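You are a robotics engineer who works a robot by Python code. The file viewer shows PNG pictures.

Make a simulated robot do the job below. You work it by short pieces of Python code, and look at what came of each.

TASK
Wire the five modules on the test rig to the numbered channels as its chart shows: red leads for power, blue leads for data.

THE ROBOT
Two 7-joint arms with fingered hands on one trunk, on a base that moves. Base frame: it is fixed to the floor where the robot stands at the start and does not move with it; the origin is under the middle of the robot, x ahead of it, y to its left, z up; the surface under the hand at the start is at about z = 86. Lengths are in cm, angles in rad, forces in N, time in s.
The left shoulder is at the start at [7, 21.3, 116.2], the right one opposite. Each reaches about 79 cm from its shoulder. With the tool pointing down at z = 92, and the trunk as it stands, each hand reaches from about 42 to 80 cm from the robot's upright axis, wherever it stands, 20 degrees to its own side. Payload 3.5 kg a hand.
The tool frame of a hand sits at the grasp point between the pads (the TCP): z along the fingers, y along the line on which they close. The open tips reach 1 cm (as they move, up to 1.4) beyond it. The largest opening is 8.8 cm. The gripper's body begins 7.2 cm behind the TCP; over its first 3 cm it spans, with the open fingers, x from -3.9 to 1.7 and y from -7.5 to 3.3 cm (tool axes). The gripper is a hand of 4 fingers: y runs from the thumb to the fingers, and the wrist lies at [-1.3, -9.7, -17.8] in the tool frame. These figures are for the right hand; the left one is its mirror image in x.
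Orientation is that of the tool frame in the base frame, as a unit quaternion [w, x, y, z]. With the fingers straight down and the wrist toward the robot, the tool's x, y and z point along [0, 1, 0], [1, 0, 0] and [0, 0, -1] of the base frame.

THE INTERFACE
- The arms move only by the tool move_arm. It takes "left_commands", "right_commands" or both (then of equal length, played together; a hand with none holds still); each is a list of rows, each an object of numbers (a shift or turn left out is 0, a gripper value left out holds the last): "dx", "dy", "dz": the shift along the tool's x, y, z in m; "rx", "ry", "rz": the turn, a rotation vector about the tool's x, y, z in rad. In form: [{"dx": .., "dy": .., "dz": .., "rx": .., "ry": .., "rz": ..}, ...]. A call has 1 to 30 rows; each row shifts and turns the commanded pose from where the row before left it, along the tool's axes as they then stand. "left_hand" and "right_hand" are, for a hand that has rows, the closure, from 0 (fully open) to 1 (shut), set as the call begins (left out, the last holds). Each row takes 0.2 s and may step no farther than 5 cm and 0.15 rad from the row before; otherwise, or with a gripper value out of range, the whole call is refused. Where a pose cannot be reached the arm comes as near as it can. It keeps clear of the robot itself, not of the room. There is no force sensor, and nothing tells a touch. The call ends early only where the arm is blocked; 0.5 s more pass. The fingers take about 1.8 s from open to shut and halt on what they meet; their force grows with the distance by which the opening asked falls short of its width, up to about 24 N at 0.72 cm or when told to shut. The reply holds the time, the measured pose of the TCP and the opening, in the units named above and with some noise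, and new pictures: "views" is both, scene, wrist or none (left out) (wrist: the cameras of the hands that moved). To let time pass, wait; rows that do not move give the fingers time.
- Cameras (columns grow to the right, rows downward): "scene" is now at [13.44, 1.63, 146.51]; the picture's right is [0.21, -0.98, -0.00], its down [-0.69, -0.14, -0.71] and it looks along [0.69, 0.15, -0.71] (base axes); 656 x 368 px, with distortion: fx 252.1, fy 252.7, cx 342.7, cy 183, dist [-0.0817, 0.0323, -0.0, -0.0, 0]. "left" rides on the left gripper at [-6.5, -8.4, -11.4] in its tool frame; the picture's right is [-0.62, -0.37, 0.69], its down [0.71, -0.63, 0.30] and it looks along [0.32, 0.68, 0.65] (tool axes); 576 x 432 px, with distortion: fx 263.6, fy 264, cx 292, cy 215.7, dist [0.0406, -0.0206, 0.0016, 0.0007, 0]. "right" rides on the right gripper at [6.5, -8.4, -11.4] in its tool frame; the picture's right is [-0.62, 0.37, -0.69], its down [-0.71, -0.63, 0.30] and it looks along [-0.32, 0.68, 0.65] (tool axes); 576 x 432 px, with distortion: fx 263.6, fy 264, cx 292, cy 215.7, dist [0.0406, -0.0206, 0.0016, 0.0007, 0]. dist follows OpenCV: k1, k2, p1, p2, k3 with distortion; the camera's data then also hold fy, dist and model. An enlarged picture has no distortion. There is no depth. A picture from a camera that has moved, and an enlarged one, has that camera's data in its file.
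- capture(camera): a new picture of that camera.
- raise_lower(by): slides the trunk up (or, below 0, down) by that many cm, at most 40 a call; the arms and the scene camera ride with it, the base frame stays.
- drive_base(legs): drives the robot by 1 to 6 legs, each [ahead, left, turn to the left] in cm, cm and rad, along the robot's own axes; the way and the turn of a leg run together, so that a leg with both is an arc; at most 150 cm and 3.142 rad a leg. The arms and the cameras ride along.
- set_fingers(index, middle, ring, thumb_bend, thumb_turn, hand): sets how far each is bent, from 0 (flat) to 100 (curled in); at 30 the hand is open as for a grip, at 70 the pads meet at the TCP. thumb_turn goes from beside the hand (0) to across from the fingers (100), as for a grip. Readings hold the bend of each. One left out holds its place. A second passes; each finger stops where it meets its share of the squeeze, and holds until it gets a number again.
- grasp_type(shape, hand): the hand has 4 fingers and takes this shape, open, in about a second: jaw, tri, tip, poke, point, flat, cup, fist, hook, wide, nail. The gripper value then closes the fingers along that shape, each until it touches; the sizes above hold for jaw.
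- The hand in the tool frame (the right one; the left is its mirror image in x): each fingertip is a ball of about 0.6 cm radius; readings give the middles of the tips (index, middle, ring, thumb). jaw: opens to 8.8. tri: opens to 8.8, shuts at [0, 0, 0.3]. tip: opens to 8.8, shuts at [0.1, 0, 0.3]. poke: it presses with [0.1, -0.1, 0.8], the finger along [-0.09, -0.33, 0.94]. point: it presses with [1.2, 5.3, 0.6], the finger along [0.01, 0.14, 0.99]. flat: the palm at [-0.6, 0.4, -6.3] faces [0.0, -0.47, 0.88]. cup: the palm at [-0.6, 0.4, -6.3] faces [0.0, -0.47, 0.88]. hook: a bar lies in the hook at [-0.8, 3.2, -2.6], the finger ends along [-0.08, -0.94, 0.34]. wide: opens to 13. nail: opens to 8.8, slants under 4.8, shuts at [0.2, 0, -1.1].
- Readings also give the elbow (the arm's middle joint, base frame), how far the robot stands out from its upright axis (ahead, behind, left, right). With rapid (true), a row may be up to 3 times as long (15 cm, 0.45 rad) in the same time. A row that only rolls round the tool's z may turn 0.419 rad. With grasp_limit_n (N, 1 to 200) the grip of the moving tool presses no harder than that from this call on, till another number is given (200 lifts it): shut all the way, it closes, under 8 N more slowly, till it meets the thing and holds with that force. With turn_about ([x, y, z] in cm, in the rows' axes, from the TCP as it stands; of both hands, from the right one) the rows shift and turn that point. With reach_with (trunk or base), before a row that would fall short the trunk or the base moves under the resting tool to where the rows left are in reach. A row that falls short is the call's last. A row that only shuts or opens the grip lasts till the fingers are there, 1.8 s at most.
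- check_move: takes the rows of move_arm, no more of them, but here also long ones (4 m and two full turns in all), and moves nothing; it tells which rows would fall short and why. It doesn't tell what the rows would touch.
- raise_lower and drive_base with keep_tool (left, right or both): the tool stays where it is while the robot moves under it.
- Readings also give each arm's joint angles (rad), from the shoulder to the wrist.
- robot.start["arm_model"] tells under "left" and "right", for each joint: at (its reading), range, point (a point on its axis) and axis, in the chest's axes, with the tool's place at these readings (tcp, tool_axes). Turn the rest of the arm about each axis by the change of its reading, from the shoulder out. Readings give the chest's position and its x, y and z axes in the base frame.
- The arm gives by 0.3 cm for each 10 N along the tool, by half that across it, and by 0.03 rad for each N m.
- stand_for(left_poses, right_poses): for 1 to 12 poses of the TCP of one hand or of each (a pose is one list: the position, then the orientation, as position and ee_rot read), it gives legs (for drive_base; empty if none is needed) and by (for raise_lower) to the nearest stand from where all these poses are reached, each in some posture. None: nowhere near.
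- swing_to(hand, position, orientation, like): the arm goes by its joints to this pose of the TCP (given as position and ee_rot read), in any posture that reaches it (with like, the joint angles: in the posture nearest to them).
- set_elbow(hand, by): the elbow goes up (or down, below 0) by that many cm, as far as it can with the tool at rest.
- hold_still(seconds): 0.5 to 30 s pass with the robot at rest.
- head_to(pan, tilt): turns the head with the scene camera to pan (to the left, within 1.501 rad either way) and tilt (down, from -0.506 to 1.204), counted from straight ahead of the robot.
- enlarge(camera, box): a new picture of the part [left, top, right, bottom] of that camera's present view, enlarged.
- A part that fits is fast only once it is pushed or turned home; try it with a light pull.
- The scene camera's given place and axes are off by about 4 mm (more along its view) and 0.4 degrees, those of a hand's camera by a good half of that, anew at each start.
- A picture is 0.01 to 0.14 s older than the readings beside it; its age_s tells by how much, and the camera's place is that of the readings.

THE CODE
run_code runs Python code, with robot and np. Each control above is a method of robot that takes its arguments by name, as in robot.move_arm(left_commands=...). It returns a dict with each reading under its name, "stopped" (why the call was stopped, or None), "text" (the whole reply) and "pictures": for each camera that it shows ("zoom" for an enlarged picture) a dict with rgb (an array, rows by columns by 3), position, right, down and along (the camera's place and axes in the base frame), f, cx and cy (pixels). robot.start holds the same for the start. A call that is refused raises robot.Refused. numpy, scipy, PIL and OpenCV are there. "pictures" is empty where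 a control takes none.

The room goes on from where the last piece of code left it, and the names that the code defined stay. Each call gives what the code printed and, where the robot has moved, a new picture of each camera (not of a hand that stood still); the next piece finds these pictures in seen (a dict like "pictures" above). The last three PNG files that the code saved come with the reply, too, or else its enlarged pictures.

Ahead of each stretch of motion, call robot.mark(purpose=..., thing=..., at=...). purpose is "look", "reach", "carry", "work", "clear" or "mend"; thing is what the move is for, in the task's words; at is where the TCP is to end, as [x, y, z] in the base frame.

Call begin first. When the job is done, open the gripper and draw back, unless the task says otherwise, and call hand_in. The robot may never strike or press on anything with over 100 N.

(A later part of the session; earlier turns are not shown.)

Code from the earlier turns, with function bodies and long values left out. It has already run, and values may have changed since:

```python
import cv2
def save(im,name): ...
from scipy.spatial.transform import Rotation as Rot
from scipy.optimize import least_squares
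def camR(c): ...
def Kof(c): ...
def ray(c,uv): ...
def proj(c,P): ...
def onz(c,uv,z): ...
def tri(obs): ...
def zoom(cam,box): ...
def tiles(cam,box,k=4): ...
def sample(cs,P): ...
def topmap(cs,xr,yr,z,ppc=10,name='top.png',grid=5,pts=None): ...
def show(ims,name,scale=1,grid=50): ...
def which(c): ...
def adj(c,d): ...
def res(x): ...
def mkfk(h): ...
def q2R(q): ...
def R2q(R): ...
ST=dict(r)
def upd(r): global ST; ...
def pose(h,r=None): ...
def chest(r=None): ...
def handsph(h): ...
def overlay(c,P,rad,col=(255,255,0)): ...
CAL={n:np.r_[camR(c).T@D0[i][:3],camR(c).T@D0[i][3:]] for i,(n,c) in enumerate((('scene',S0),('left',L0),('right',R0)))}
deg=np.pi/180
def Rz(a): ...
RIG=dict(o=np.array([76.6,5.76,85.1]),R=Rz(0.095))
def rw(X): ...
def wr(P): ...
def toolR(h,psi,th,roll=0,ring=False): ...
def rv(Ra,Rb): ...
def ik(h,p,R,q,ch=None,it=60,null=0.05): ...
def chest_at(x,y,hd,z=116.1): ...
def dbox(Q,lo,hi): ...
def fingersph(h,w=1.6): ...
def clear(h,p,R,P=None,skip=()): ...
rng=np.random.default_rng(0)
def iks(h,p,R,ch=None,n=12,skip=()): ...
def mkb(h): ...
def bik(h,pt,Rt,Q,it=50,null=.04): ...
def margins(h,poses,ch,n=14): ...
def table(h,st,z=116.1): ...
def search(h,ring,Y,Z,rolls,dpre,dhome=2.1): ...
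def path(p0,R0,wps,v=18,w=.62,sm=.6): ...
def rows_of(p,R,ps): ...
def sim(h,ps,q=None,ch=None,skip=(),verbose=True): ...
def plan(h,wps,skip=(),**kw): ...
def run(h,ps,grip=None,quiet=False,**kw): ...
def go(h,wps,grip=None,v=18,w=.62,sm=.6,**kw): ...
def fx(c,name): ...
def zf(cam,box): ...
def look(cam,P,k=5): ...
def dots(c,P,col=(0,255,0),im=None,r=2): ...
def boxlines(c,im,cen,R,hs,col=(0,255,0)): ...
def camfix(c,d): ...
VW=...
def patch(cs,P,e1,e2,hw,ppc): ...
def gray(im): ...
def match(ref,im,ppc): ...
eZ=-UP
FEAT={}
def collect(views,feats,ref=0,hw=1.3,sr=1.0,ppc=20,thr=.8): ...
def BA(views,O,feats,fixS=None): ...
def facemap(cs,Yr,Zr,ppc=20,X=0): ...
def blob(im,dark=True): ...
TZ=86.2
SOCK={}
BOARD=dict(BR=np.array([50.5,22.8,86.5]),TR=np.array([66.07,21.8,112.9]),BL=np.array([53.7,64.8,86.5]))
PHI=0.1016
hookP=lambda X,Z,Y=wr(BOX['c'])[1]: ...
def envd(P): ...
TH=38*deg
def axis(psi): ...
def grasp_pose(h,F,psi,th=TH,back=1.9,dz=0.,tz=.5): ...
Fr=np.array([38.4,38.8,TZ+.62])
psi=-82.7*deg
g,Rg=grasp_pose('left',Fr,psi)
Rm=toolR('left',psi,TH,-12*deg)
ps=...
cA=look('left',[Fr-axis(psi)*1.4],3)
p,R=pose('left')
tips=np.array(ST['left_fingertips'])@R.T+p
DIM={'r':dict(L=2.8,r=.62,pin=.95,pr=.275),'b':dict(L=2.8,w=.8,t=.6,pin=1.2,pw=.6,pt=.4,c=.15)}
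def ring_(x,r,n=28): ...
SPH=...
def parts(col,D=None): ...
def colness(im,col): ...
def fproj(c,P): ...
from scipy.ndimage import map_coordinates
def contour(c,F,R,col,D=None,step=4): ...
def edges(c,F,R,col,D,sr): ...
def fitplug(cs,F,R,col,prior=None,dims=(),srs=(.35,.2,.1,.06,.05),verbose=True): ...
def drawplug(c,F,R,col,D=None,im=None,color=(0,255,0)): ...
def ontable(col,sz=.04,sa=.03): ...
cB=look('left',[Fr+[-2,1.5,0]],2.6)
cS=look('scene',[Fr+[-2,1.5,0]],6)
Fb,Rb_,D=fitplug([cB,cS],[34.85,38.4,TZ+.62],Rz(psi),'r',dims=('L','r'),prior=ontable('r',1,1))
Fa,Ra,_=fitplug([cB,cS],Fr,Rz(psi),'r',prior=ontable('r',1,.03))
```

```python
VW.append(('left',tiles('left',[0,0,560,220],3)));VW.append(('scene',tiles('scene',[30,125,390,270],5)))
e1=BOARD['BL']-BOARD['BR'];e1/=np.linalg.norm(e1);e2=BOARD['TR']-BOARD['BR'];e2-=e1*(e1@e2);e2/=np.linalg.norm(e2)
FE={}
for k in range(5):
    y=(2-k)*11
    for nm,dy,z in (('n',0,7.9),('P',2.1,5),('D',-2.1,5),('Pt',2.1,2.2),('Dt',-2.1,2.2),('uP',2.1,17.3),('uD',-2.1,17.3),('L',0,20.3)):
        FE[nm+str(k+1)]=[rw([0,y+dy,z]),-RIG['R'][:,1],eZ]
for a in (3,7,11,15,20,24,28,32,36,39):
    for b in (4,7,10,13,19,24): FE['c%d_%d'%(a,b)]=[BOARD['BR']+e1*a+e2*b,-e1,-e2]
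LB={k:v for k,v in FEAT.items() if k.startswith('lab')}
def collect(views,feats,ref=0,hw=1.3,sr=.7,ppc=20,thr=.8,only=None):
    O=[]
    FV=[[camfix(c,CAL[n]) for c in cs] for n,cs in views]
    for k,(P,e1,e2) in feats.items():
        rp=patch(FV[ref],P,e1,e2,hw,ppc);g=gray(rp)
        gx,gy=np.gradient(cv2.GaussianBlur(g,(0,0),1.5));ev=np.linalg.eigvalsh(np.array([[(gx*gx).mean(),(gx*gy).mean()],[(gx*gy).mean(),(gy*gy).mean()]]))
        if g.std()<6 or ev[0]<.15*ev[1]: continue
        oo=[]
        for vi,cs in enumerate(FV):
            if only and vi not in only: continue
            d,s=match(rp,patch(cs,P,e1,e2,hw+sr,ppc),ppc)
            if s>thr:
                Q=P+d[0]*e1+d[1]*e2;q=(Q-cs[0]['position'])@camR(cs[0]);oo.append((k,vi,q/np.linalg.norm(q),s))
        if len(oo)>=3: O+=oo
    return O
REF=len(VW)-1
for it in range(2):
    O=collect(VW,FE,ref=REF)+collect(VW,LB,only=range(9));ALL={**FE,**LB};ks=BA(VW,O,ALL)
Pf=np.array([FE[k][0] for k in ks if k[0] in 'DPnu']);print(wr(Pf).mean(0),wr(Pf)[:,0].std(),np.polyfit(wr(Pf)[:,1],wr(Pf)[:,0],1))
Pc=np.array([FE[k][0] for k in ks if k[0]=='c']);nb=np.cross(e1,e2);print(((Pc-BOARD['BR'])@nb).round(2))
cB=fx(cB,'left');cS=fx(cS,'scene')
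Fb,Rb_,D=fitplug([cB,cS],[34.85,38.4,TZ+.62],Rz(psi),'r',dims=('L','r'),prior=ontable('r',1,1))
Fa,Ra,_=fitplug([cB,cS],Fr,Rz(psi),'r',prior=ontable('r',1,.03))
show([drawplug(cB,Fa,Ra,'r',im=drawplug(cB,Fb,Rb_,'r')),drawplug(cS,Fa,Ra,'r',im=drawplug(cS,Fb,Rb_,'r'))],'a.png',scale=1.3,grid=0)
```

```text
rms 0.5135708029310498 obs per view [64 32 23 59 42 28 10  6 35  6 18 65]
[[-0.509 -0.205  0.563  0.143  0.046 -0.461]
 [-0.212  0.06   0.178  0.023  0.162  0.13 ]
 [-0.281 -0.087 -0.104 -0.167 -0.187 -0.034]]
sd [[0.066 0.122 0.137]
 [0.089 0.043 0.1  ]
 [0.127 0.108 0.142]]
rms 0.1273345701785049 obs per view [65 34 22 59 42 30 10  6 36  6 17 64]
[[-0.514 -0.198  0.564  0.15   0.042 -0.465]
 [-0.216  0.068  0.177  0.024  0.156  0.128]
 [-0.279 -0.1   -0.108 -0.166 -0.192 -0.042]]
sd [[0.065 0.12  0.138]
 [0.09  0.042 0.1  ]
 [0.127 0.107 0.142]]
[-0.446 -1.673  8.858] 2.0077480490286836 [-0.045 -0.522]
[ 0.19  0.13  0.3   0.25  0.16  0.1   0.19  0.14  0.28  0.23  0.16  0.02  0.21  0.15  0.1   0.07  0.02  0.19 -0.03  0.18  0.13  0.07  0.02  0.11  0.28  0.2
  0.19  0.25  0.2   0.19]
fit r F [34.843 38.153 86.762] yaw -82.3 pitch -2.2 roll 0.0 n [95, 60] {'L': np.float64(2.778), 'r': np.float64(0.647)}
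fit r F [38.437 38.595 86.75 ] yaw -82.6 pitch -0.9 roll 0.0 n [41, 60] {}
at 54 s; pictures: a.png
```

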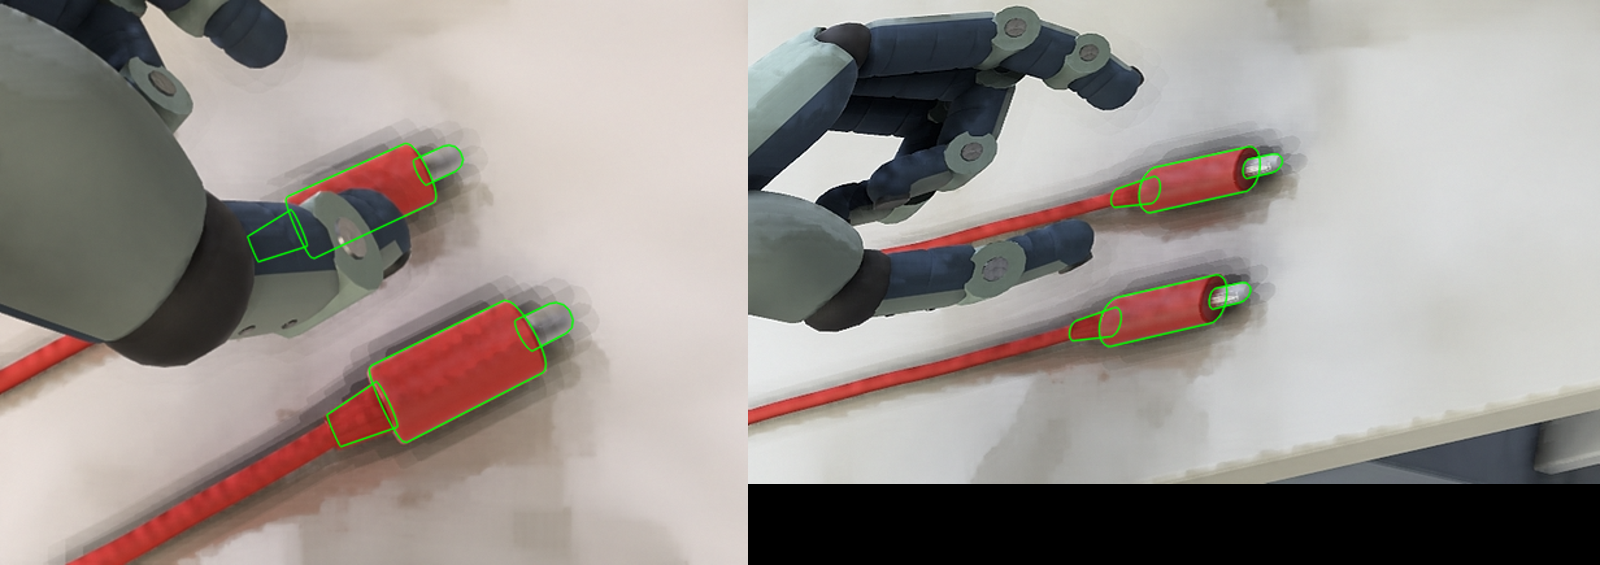

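```python
DIM['r'].update(L=2.8,r=.65,pin=.97);TZ=86.13
Q=wr(Pf);Q=Q[np.abs(Q[:,0])<.6];print(Q[:,0].mean(),Q[:,0].std(),np.polyfit(Q[:,1],Q[:,0],1),np.polyfit(Q[:,2],Q[:,0],1))
k1,k0=np.polyfit(Q[:,1],Q[:,0],1);RIG['o']=rw([k0,0,0]);PHI=PHI-k1;RIG['R']=Rz(PHI);print(RIG['o'],PHI)
def sockscan(cs,names=None):
    out={}
    for k in names or sorted(SOCK):
        y,z=SOCK[k][1:];b=blob(facemap(cs,(y-1.1,y+1.1),(z-.85,z+.85),40),k[0].isdigit())
        if b is None: continue
        sz=b[1]/40;ex={'P':(.68,.68),'D':(1.34,.95)}[k[1]] if k[0].isdigit() else {'P':(.83,.83),'D':(1.48,1.1)}[k[1]]
        if np.abs(sz-ex).max()<.12: out[k]=np.array([1.1-b[0][0]/40,.85-b[0][1]/40]).round(2)
    return out
for vi in (4,5,8,9,10,11): print(vi,VW[vi][0],sockscan([fx(c,VW[vi][0]) for c in VW[vi][1]]))
psi=np.arctan2(Ra[1,0],Ra[0,0]);Fa[2]=TZ+.65
g,Rg=grasp_pose('left',Fa,psi,dz=.1,tz=.33);print(g,clear('left',g,Rg))
go('left',[(g,Rg)],v=5)
p,R=pose('left');print(np.array(ST['left_fingertips'])[[0,3]]@R.T+p)
c1=look('left',[Fa-axis(psi)*1.4],4);c2=look('scene',[Fa-axis(psi)*2],6)
show([drawplug(c1,Fa,Ra,'r'),drawplug(c2,Fa,Ra,'r')],'a.png',scale=1.3,grid=0)
```

```text
0.061521589013899945 0.017639497649667345 [0.    0.063] [0.001 0.055]
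[75.771  5.927 86.2  ] 0.10131252394103253
4 scene {'1D': array([-0.12, -0.09]), '2D': array([-0.12, -0.09]), '2P': array([-0.12, -0.09]), '3P': array([-0.12, -0.09]), '4D': array([-0.12, -0.09]), '4P': array([-0.12, -0.09]), '5D': array([-0.13, -0.09]), '5P': array([-0.13, -0.1 ]), 'BD': array([-0.12, -0.04]), 'BP': array([-0.12, -0.05]), 'CD': array([-0.12, -0.03]), 'CP': array([-0.12, -0.05]), 'DD': array([-0.12, -0.04]), 'DP': array([-0.12, -0.04]), 'ED': array([-0.14, -0.04]), 'EP': array([-0.11, -0.03])}
5 left {'2D': array([-0.15, -0.27]), '2P': array([-0.14, -0.26]), '4D': array([-0.19, -0.26]), '4P': array([-0.18, -0.26]), '5D': array([-0.23, -0.25]), '5P': array([-0.22, -0.27]), 'BD': array([-0.14, -0.17]), 'BP': array([-0.12, -0.19]), 'CD': array([-0.16, -0.16]), 'CP': array([-0.14, -0.19]), 'DD': array([-0.19, -0.17]), 'DP': array([-0.17, -0.19]), 'ED': array([-0.21, -0.17]), 'EP': array([-0.2 , -0.16])}
8 scene {'1D': array([-0.11, -0.11]), '2D': array([-0.11, -0.11]), '3P': array([-0.11, -0.11]), '4D': array([-0.13, -0.14]), '5D': array([-0.14, -0.14]), '5P': array([-0.14, -0.14]), 'BP': array([-0.12, -0.05]), 'CD': array([-0.12, -0.06]), 'DD': array([-0.14, -0.06]), 'DP': array([-0.12, -0.08]), 'ED': array([-0.14, -0.06]), 'EP': array([-0.12, -0.08])}
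9 left {'3D': array([-0.13, -0.13]), '3P': array([-0.13, -0.14]), '4D': array([-0.15, -0.12]), '4P': array([-0.15, -0.13]), 'DP': array([-0.14, -0.08])}
10 left {'3D': array([-0.15, -0.15]), '3P': array([-0.15, -0.14])}
11 scene {'1D': array([-0.12, -0.09]), '2D': array([-0.12, -0.09]), '2P': array([-0.12, -0.09]), '3D': array([-0.13, -0.1 ]), '3P': array([-0.12, -0.1 ]), '4D': array([-0.14, -0.1 ]), '4P': array([-0.13, -0.1 ]), '5D': array([-0.15, -0.1 ]), '5P': array([-0.14, -0.11]), 'BD': array([-0.12, -0.04]), 'BP': array([-0.12, -0.05]), 'CD': array([-0.12, -0.04]), 'CP': array([-0.12, -0.05]), 'DD': array([-0.14, -0.05]), 'DP': array([-0.14, -0.05]), 'ED': array([-0.15, -0.05]), 'EP': array([-0.15, -0.05])}
[38.165 40.68  87.14 ] {'rig': (32.3, 41), 'board': (10.6, 41), 'table': (0.6, 46), 'wall': (100.0, 36), 'box': (33.4, 40)}
t 55.8 left [38.16 40.74 87.2 ] err [-0.01  0.06  0.06] [ 0.2 -0.  -0.2] open 3.0 q [ 1.96  2.42  1.01  1.71  0.86 -0.43 -1.65] chest z 122.08
[[40.249 40.722 86.982]
 [35.985 40.24  86.987]]
at 56 s; pictures: scene, left, a.png
```

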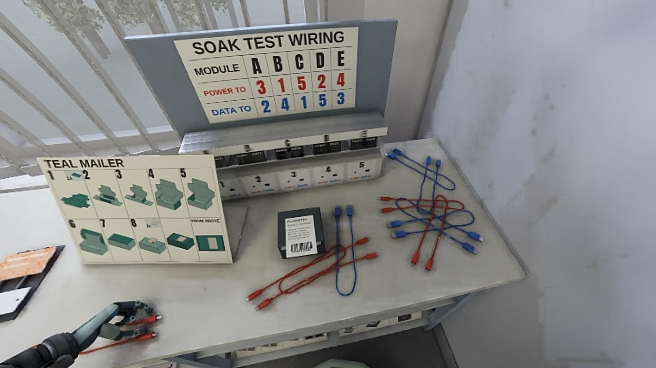

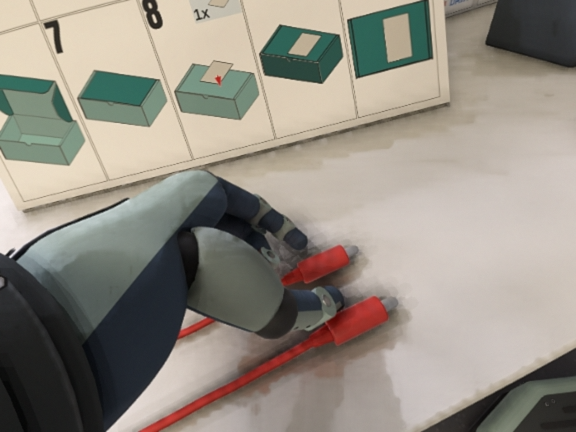

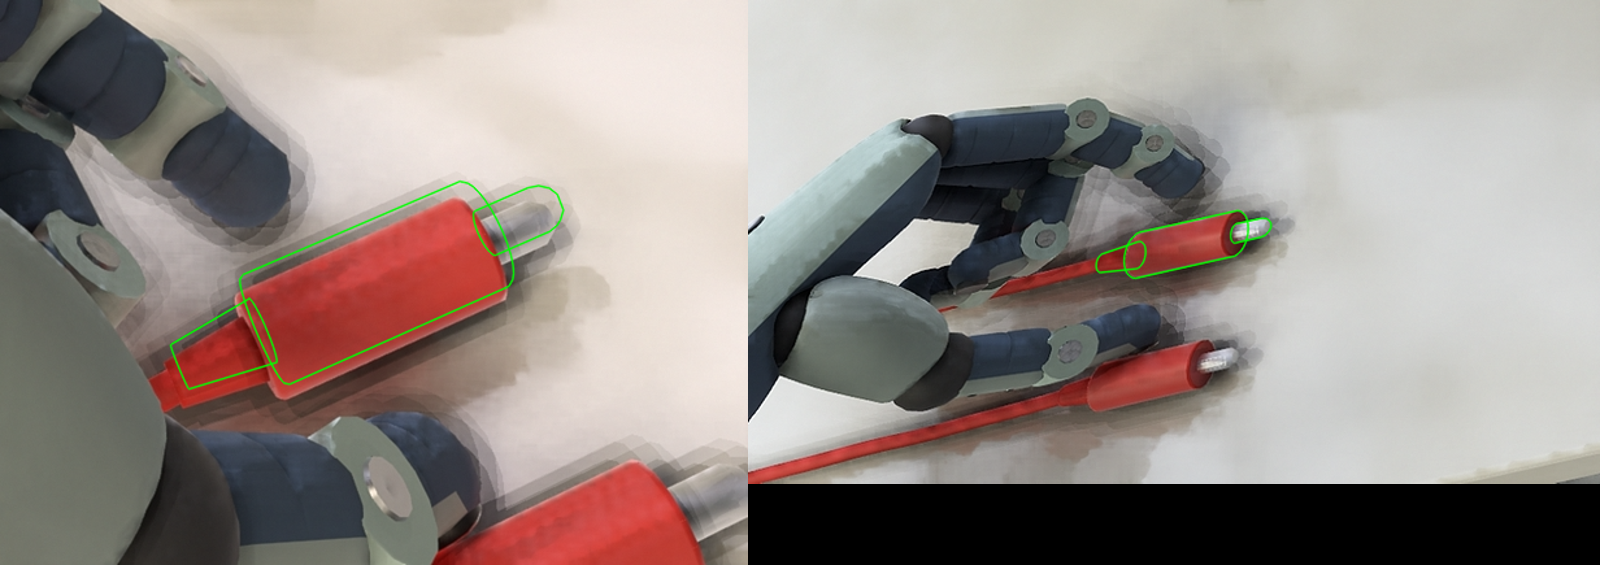

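```python
r=robot.capture(camera='left');print(r['text'],r['pictures']['left']['age_s'],r['pictures']['left']['position'],c1['raw']['position'],c1['age_s'])
c1=look('left',[Fa-axis(psi)*1.4],4);c2=look('scene',[Fa-axis(psi)*2],6)
F2,R2,_=fitplug([c1,c2],Fa,Ra,'r')
F3,R3,_=fitplug([c1],Fa,Ra,'r',prior=ontable('r'))
show([drawplug(c1,F2,R2,'r'),drawplug(c2,F2,R2,'r')],'a.png',scale=1.3,grid=0)
```

```text
taken 0.129 [ 29.61  41.7  100.17] [ 29.61  41.7  100.17] 0.129
fit r F [38.431 38.683 86.513] yaw -83.5 pitch 0.5 roll -0.0 n [143, 63] {}
fit r F [38.289 38.734 86.732] yaw -82.5 pitch -0.6 roll 0.0 n [148] {}
at 56 s; pictures: a.png
```

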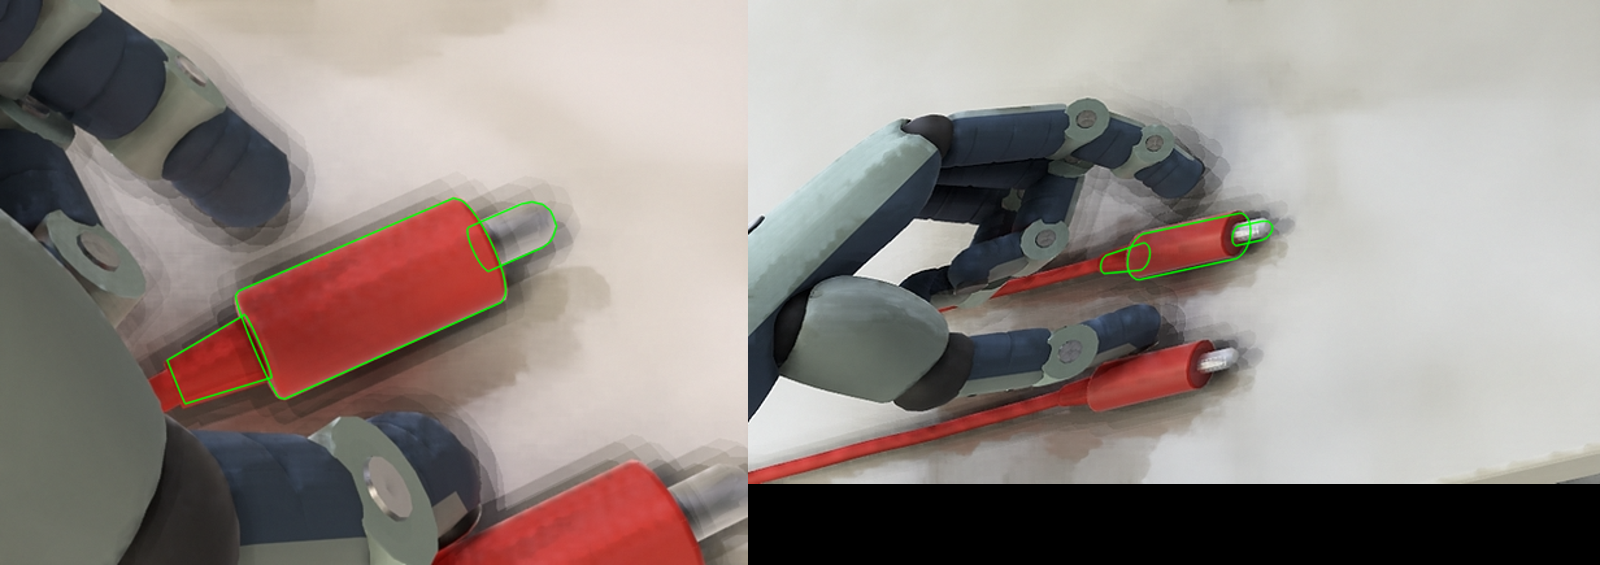

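```python
r=upd(robot.hold_still(seconds=.5));print(ST['left_position'],ST['left_ee_rot'],ST['chest position'])
c1b=look('left',[Fa-axis(psi)*1.4],4);c2b=look('scene',[Fa-axis(psi)*2],6);print(c1b['raw']['position'],c1b['age_s'])
F2,R2,_=fitplug([c1b,c2b],Fa,Ra,'r')
F3,R3,_=fitplug([c1b],Fa,Ra,'r',prior=ontable('r'))
show([drawplug(c1b,Fa,Ra,'r'),drawplug(c2b,Fa,Ra,'r')],'a.png',scale=1.3,grid=0)
```

```text
[38.17, 40.72, 87.22] [0.243, 0.623, 0.711, -0.217] [7.28, -2.57, 122.08]
[ 29.62  41.69 100.19] 0.105
fit r F [38.478 38.685 86.502] yaw -82.3 pitch -1.5 roll 0.0 n [142, 58] {}
fit r F [38.32  38.727 86.747] yaw -82.4 pitch -0.8 roll 0.0 n [145] {}
at 56 s; pictures: scene, a.png
```

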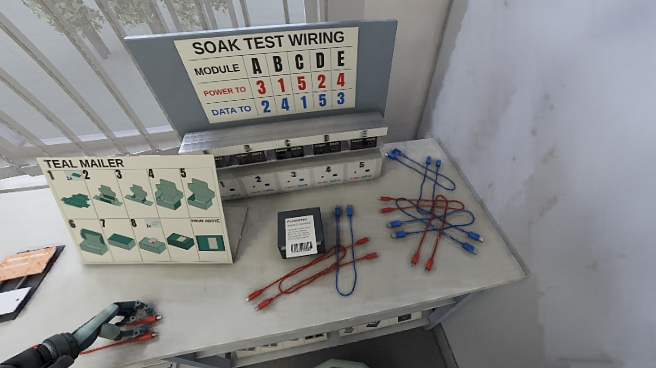

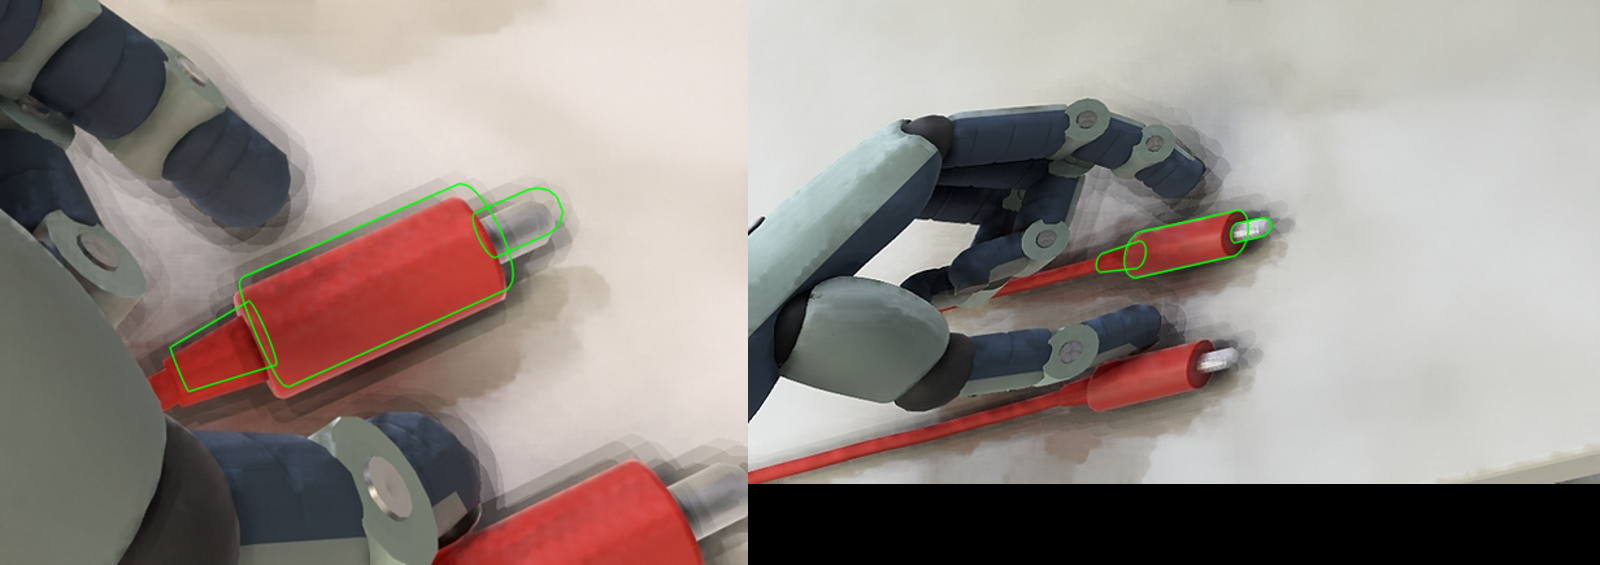

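```python
p,R=pose('left')
go('left',[(p+[0,0,-.2],R)],v=2,sm=.2)
r=upd(robot.move_arm(left_commands=[{}],left_hand=1.0))
p,R=pose('left');print(r['time'],p,ST['left_opening'],ST['left_bend'],ST['left_fingertips'])
c1=look('left',[Fa-axis(psi)*1.4],4);c2=look('scene',[Fa-axis(psi)*2],6)
F2,R2,_=fitplug([c1,c2],Fa,Ra,'r')
print('in tool',R.T@(F2-p),R.T@R2[:,0])
show([drawplug(c1,F2,R2,'r'),drawplug(c2,F2,R2,'r')],'a.png',scale=1.3,grid=0)
```

```text
t 56.9 left [38.13 40.77 87.03] err [-0.04  0.05  0.01] [0. 0. 0.] open 3.01 q [ 1.97  2.42  1.    1.71  0.86 -0.43 -1.66] chest z 122.09
58.2 [38.11 40.76 87.08] 0.28 [63.0, 93.0, 95.0, 69.0, 100.0] [[-0.01, 1.14, 0.39], [0.64, -0.34, -3.97], [2.1, -0.6, -4.76], [-0.05, -0.98, 0.46]]
fit r F [38.421 38.664 86.596] yaw -82.8 pitch -0.9 roll -0.0 n [96, 52] {}
in tool [-1.37   0.037  1.687] [-0.778 -0.005  0.628]
at 58 s; pictures: scene, left, a.png
```

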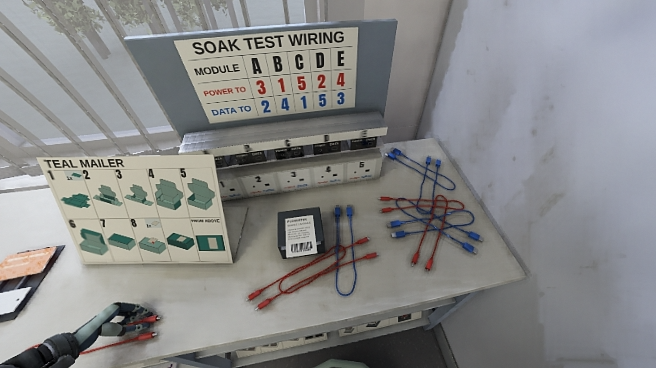

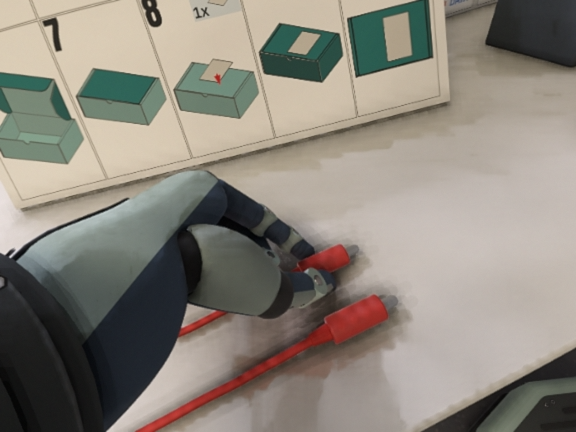

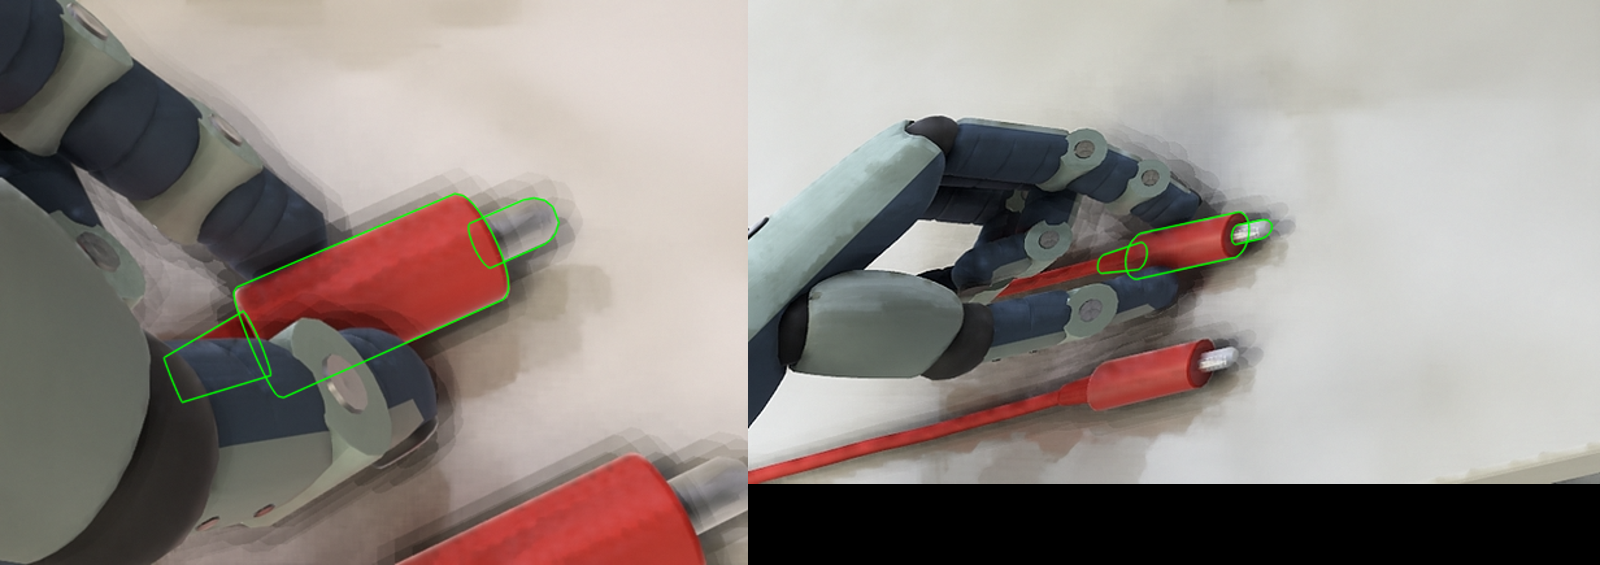

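```python
RIG['o']=rw([0,-.135,-.11])
for k in SOCK:
    if k[0].isalpha(): SOCK[k][2]=16.5
for k in BOARD: BOARD[k]=BOARD[k]+nb*.17
print(nb,wr(BOARD['TR']),wr(BOARD['BR']))
HOLD={'left':(R.T@(F2-p),R.T@R2)}
def plugpose(h,k,d,roll=0,dy=0,dz=0,pitch=0,yaw=0):
    # tool pose that puts the plug's body front d cm before socket k
    f,Rp=HOLD[h];Rw=RIG['R']@Rot.from_euler('zyx',[yaw,-pitch,roll]).as_matrix()
    Rt=Rw@Rp.T;return rw(SOCK[k]+[-d,dy,dz])-Rt@f,Rt
ch=chest()
for ro in (10,15,20,25,30,35):
    o=[]
    for d,dy in ((2.0,-8),(1.6,0),(0,0)):
        pp,RR=plugpose('left','1P',d,ro*deg,dy);o.append({k:v for k,v in clear('left',pp,RR).items() if k in('rig','board','box')})
    s=iks('left',pp,RR,ch,n=14);print(ro,o,[(x[0],x[1],x[2].round(1)) for x in s[:2]])
```

```text
[ 0.858 -0.065 -0.509] [-7.901 16.882 26.724] [-23.29   19.452   0.324]
10 [{'rig': (3.9, 43), 'board': (4.9, 31), 'box': (2.3, 21)}, {'rig': (3.5, 43), 'board': (-0.7, 12), 'box': (7.1, 0)}, {'rig': (1.9, 43), 'board': (0.6, 12), 'box': (7.1, 0)}] [(0.41, 0.6, array([ 1.8,  0. , -0.1,  1.4,  0.9,  0.1,  1.9])), (0.25, 0.6, array([ 1.8, -0.2, -0.3,  1.5,  0.7, -0. ,  2.1]))]
15 [{'rig': (3.9, 43), 'board': (5.3, 31), 'box': (1.5, 20)}, {'rig': (3.5, 43), 'board': (-0.3, 12), 'box': (5.7, 0)}, {'rig': (1.9, 43), 'board': (1.0, 12), 'box': (5.7, 0)}] [(0.37, 1.0, array([1.7, 0.1, 0.1, 1.3, 1.1, 0.1, 1.8])), (0.21, 0.6, array([ 1. ,  0.7,  1.6,  1.3, -1.2,  1.8, -1.5]))]
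20 [{'rig': (3.9, 43), 'board': (5.7, 32), 'box': (0.6, 20)}, {'rig': (3.5, 43), 'board': (0.1, 10), 'box': (4.2, 0)}, {'rig': (1.9, 43), 'board': (1.4, 12), 'box': (4.2, 0)}] [(0.37, 1.4, array([ 1.7, -0. , -0. ,  1.3,  1.1,  0. ,  1.8])), (0.22, -0.6, array([ 0.8,  0.8,  2.2,  1.4,  0.6,  1.8, -0.1]))]
25 [{'rig': (3.9, 43), 'board': (5.9, 32), 'box': (-0.4, 20)}, {'rig': (3.5, 43), 'board': (0.9, 10), 'box': (2.8, 0)}, {'rig': (1.9, 43), 'board': (2.0, 10), 'box': (2.8, 0)}] [(0.31, 1.9, array([ 1.6, -0.1, -0.1,  1.2,  1.1, -0. ,  1.8])), (0.26, 1.9, array([ 1.6, -0. ,  0. ,  1.2,  1.2,  0.1,  1.7]))]
30 [{'rig': (3.9, 43), 'board': (6.1, 32), 'box': (-1.1, 20)}, {'rig': (3.5, 43), 'board': (1.5, 13), 'box': (1.3, 0)}, {'rig': (1.9, 43), 'board': (2.6, 12), 'box': (1.3, 0)}] [(0.27, 1.3, array([ 1.6, -0.1, -0.2,  1.2,  1.2, -0.1,  1.8])), (0.12, 1.3, array([1.5, 0. , 0.1, 1.1, 1.4, 0.2, 1.6]))]
35 [{'rig': (3.9, 43), 'board': (6.3, 32), 'box': (-1.2, 20)}, {'rig': (3.5, 43), 'board': (2.0, 13), 'box': (-0.1, 0)}, {'rig': (1.9, 43), 'board': (3.2, 12), 'box': (-0.1, 0)}] [(0.21, -0.3, array([ 1.5, -0.1, -0.2,  1.1,  1.3, -0.1,  1.7])), (0.14, -0.1, array([ 1. ,  0.7,  1.6,  1.3, -0.1,  1.9, -0.6]))]
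at 58 s; pictures: none, as the robot has not moved
```

```python
def held(h,F,psi,roll=0,pitch=0):
    f,Rp=HOLD[h];Rt=Rz(psi)@Rot.from_euler('yx',[-pitch,0]).as_matrix()@Rot.from_euler('x',roll).as_matrix()@Rp.T
    return np.array(F,float)-Rt@f,Rt
def plugpose(h,k,d,roll=0,dy=0,dz=0,pitch=0,yaw=0): return held(h,rw(SOCK[k]+[-d,dy,dz]),PHI+yaw,roll,pitch)
p,R=pose('left')
wps=[(p+[0,0,4],R,8),held('left',[46,24,93],-80*deg,-8*deg),held('left',[54,14.5,96],-55*deg,-8*deg),plugpose('left','1P',5,10*deg,-8,3.5,yaw=-8*deg),plugpose('left','1P',2.2,24*deg,-3,1.2)+(8,),plugpose('left','1P',1.9,28*deg)+(5,)]
ps=plan('left',wps)
```

```text
sim rows 29 err 0.00 margin 0.05 q [ 1.62 -0.09 -0.05  1.3   1.21  0.04  1.85] elbow [ 46.   9. 121.] {'rig': (3.8, 43, 28), 'board': (-1.1, 32, 18), 'table': (0.7, 46, 0), 'wall': (58.4, 49, 22), 'box': (1.9, 0, 27)}
check: every row is in reach
left fingertips at the last pose, as now bent (base frame): [[69.5, 30.3, 91.5], [66.5, 27.3, 93.5], [65.0, 27.0, 93.1], [69.8, 28.4, 90.6]]
at 58 s; pictures: scene
```

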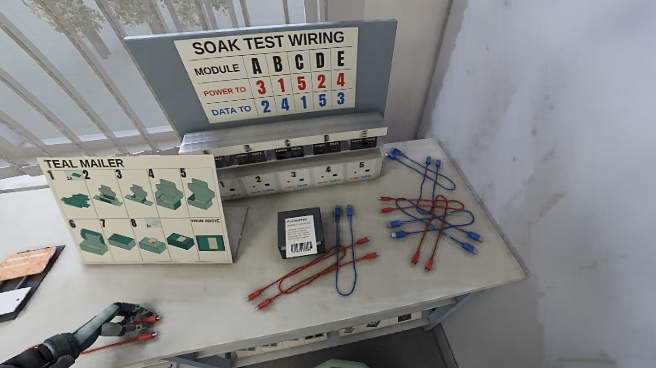

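```python
wps=[(p+[0,0,4],R,8),held('left',[46,24,93],-80*deg,-8*deg),held('left',[54,12.5,96],-52*deg,-8*deg),plugpose('left','1P',8,5*deg,-13.5,4.2,yaw=-10*deg),plugpose('left','1P',2.6,14*deg,-10,3.2)+(12,)]
ps=plan('left',wps)
sim('left',path(*ps[-1],[plugpose('left','1P',2.0,24*deg,-3,1.3)+(8,),plugpose('left','1P',1.8,28*deg)+(5,)]),q=sim('left',ps,verbose=False))
```

```text
sim rows 24 err 0.01 margin 0.02 q [ 1.83 -0.13  0.19  1.4   1.23 -0.04  1.86] elbow [ 46.   7. 127.] {'rig': (4.5, 43, 23), 'board': (3.1, 46, 15), 'table': (0.7, 46, 0), 'wall': (53.9, 49, 23), 'box': (3.4, 43, 18)}
check: every row is in reach
left fingertips at the last pose, as now bent (base frame): [[69.8, 20.4, 94.5], [66.7, 17.9, 97.1], [65.2, 17.6, 96.7], [70.1, 18.3, 94.1]]
sim rows 11 err 0.00 margin 0.24 q [ 1.61 -0.11 -0.08  1.3   1.19  0.02  1.86] elbow [ 46.   8. 121.] {'rig': (3.7, 43, 9), 'board': (1.1, 13, 9), 'table': (4.2, 43, 10), 'wall': (54.0, 49, 0), 'box': (1.9, 0, 9)}
at 58 s; pictures: scene
```

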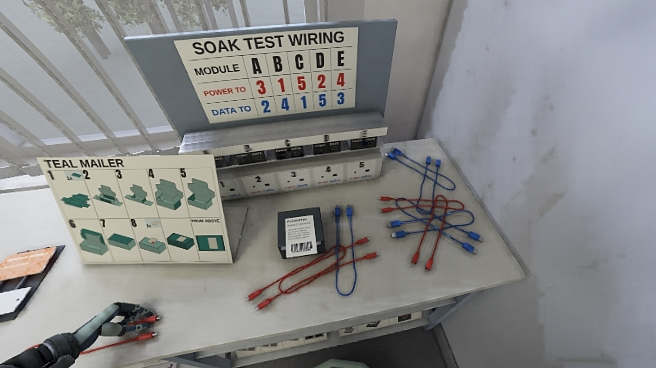

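```python
robot.mark(purpose='carry',thing='red lead for channel 1 power',at=plugpose('left','1P',0,28*deg)[0].tolist())
run('left',ps)
def inhand(h,col,scene=True,name='a.png',k=4.5):
    p,R=pose(h);f,Rp=HOLD[h];F=p+R@f;Rw=R@Rp
    c1=look(h,[F-Rw[:,0]*.5],k);ft=np.array(ST[h+'_fingertips']);mid=p+R@((ft[0]+ft[3])/2);yv=R[:,1]
    def pr(F2,R2):
        x=(mid-F2)@R2[:,0];o=F2+R2[:,0]*x-mid
        return np.array([o@yv/.06,R2[:,0]@yv/.04]+([R2[:,2]@yv/.05] if col=='b' else []))
    F2,R2,_=fitplug([c1],F,Rw,col,prior=pr,srs=(.5,.3,.15,.08,.05,.04))
    print(' in tool',R.T@(F2-p),R.T@R2[:,0],'was',f,Rp[:,0],'tips',ft[[0,3]].ravel(),'rig',wr(F2))
    HOLD[h]=(R.T@(F2-p),R.T@R2);ims=[drawplug(c1,F2,R2,col)]
    if scene: ims.append(drawplug(look('scene',[F2],6),F2,R2,col))
    show(ims,name,scale=1.3,grid=0);return F2,R2,c1
inhand('left','r');
```

```text
t 64.5 left [69.65 19.35 94.46] err [-0.02  0.16 -0.26] [-0.3  0.2 -0. ] open 0.0 q [ 1.83 -0.13  0.18  1.42  1.23 -0.03  1.88] chest z 122.39
fit r F [71.765 19.558 93.984] yaw 6.3 pitch -0.1 roll 14.2 n [0] {}
 in tool [-1.37  -0.14   1.687] [-0.778  0.     0.629] was [-1.37   0.037  1.687] [-0.778 -0.005  0.628] tips [-0.24 -0.5   0.04  0.61  0.22  0.09] rig [-2.607 14.101  7.894]
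at 67 s; pictures: scene, left, a.png
```

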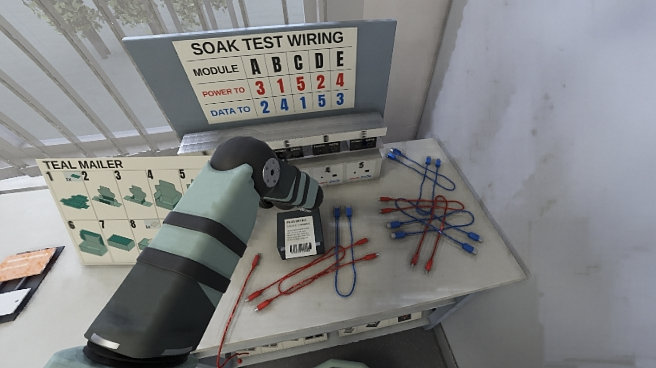

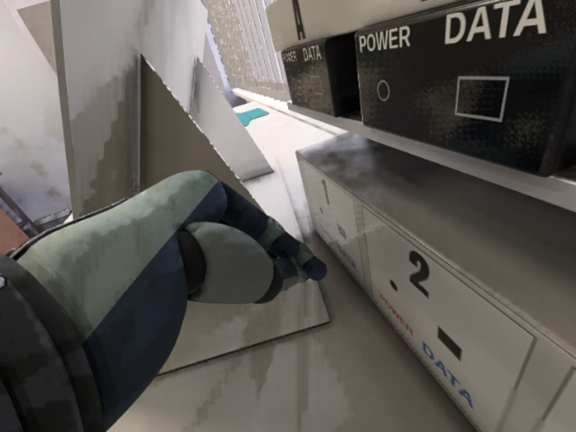

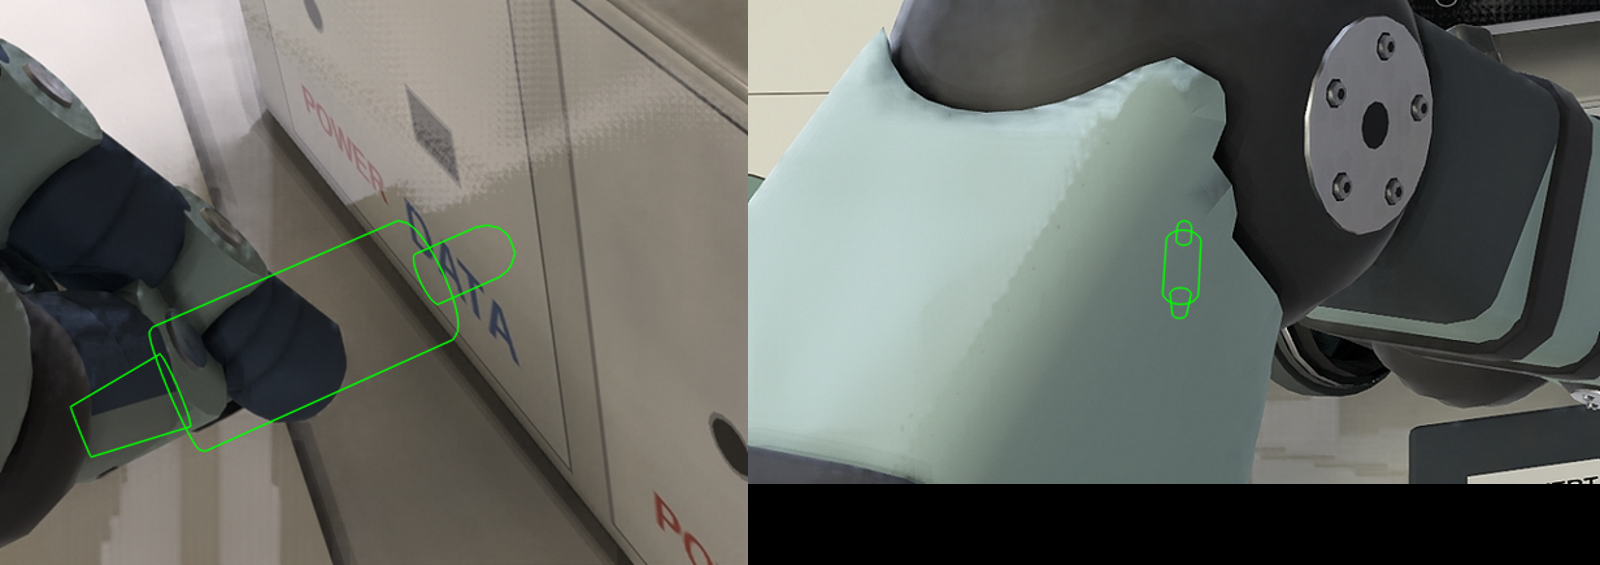

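```python
cs=[fx(c,'scene') for c in tiles('scene',[130,235,330,368],3)]
topmap(cs,(24,60),(0,55),TZ+.4,ppc=22,name='a.png')
c=zf('scene',[170,240,330,368]);show([c],'b.png',scale=2,grid=0)
print(ST['left_bend'],ST['left_fingertips'])
```

```text
[73.0, 94.0, 95.0, 70.0, 100.0] [[-0.24, -0.5, 0.04], [0.66, -0.35, -4.14], [2.1, -0.6, -4.76], [0.61, 0.22, 0.09]]
at 74 s; pictures: a.png, b.png
```

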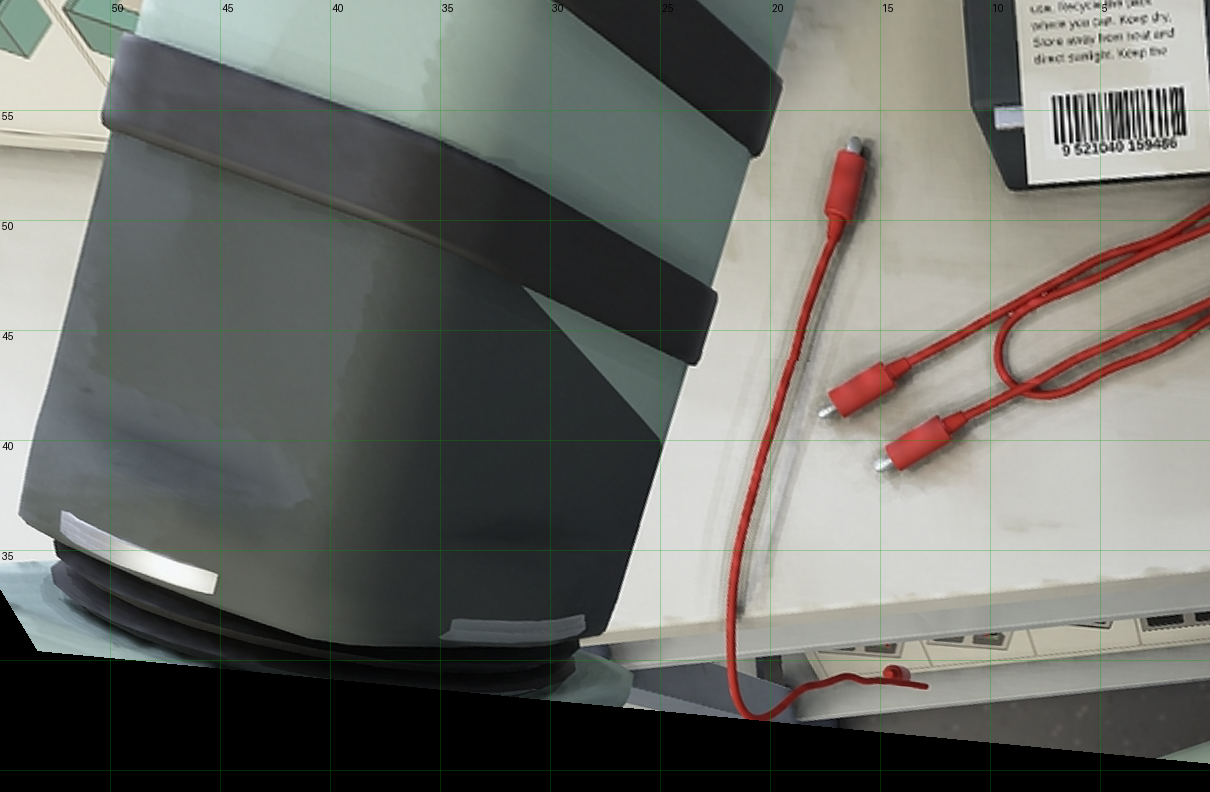

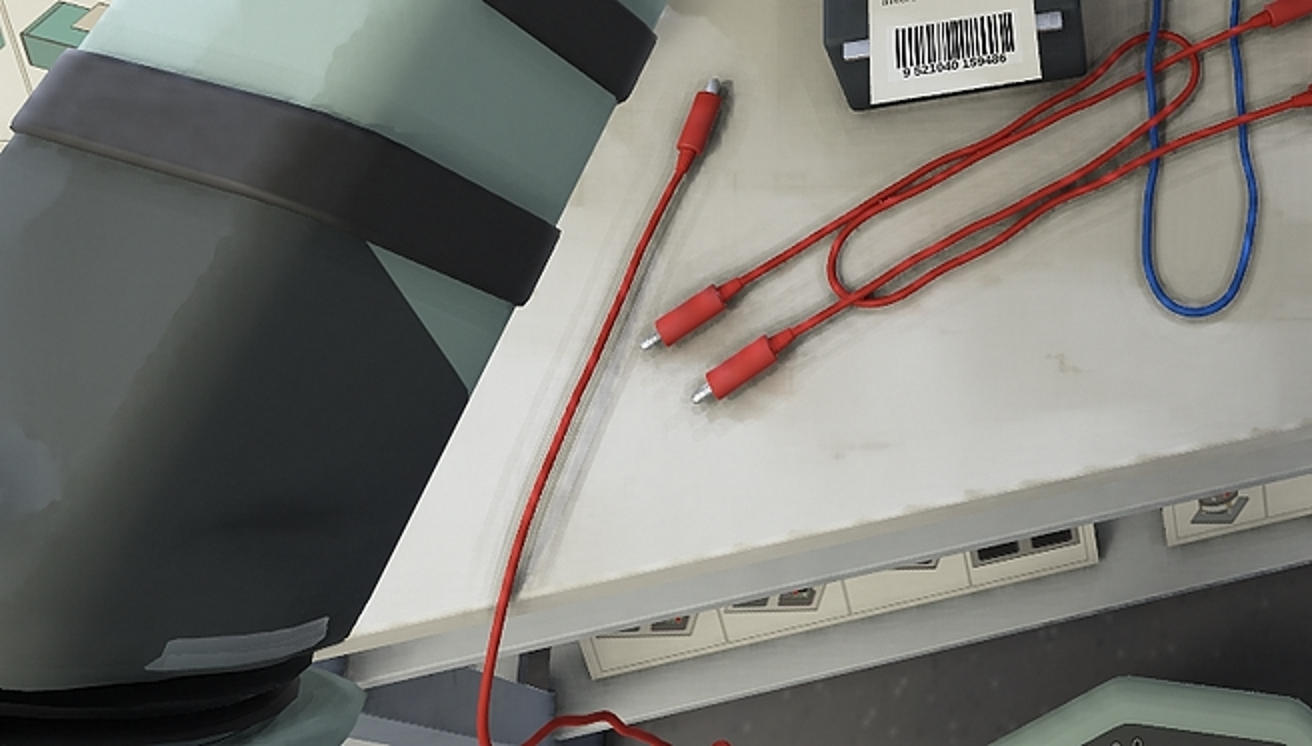

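```python
Fr=np.array([52.9,16.15,TZ+.65]);psi=-14*deg
g,Rg=grasp_pose('left',Fr,psi,tz=.4)
p,R=pose('left')
ps=path(p,R,[(np.array([65,14.5,96.5]),toolR('left',0,TH,5*deg)),(g+[1.5,-1,5],Rg),(g+[0,0,1.6],Rg,8)]);sim('left',ps)
robot.mark(purpose='mend',thing='red lead for channel 1 power',at=g.tolist())
run('left',ps,grip=.66)
c=fx(robot.capture(camera='left')['pictures']['left'],'left')
show([drawplug(c,Fr,Rz(psi),'r')],'a.png',scale=2,grid=0)
```

```text
sim rows 12 err 0.00 margin 0.16 q [ 1.76 -0.23  0.26  2.3   1.3   0.56  2.73] elbow [ 45.   4. 125.] {'rig': (4.7, 43, 0), 'board': (3.1, 45, 11), 'table': (2.2, 46, 11), 'wall': (53.7, 49, 2), 'box': (2.5, 43, 5)}
t 77.4 left [50.8  16.63 88.7 ] err [-0.02 -0.04  0.  ] [ 0.1 -0.3  0.4] open 2.98 q [ 1.75 -0.24  0.26  2.31  1.32  0.56  2.78] chest z 122.38
at 77 s; pictures: scene, left, a.png
```

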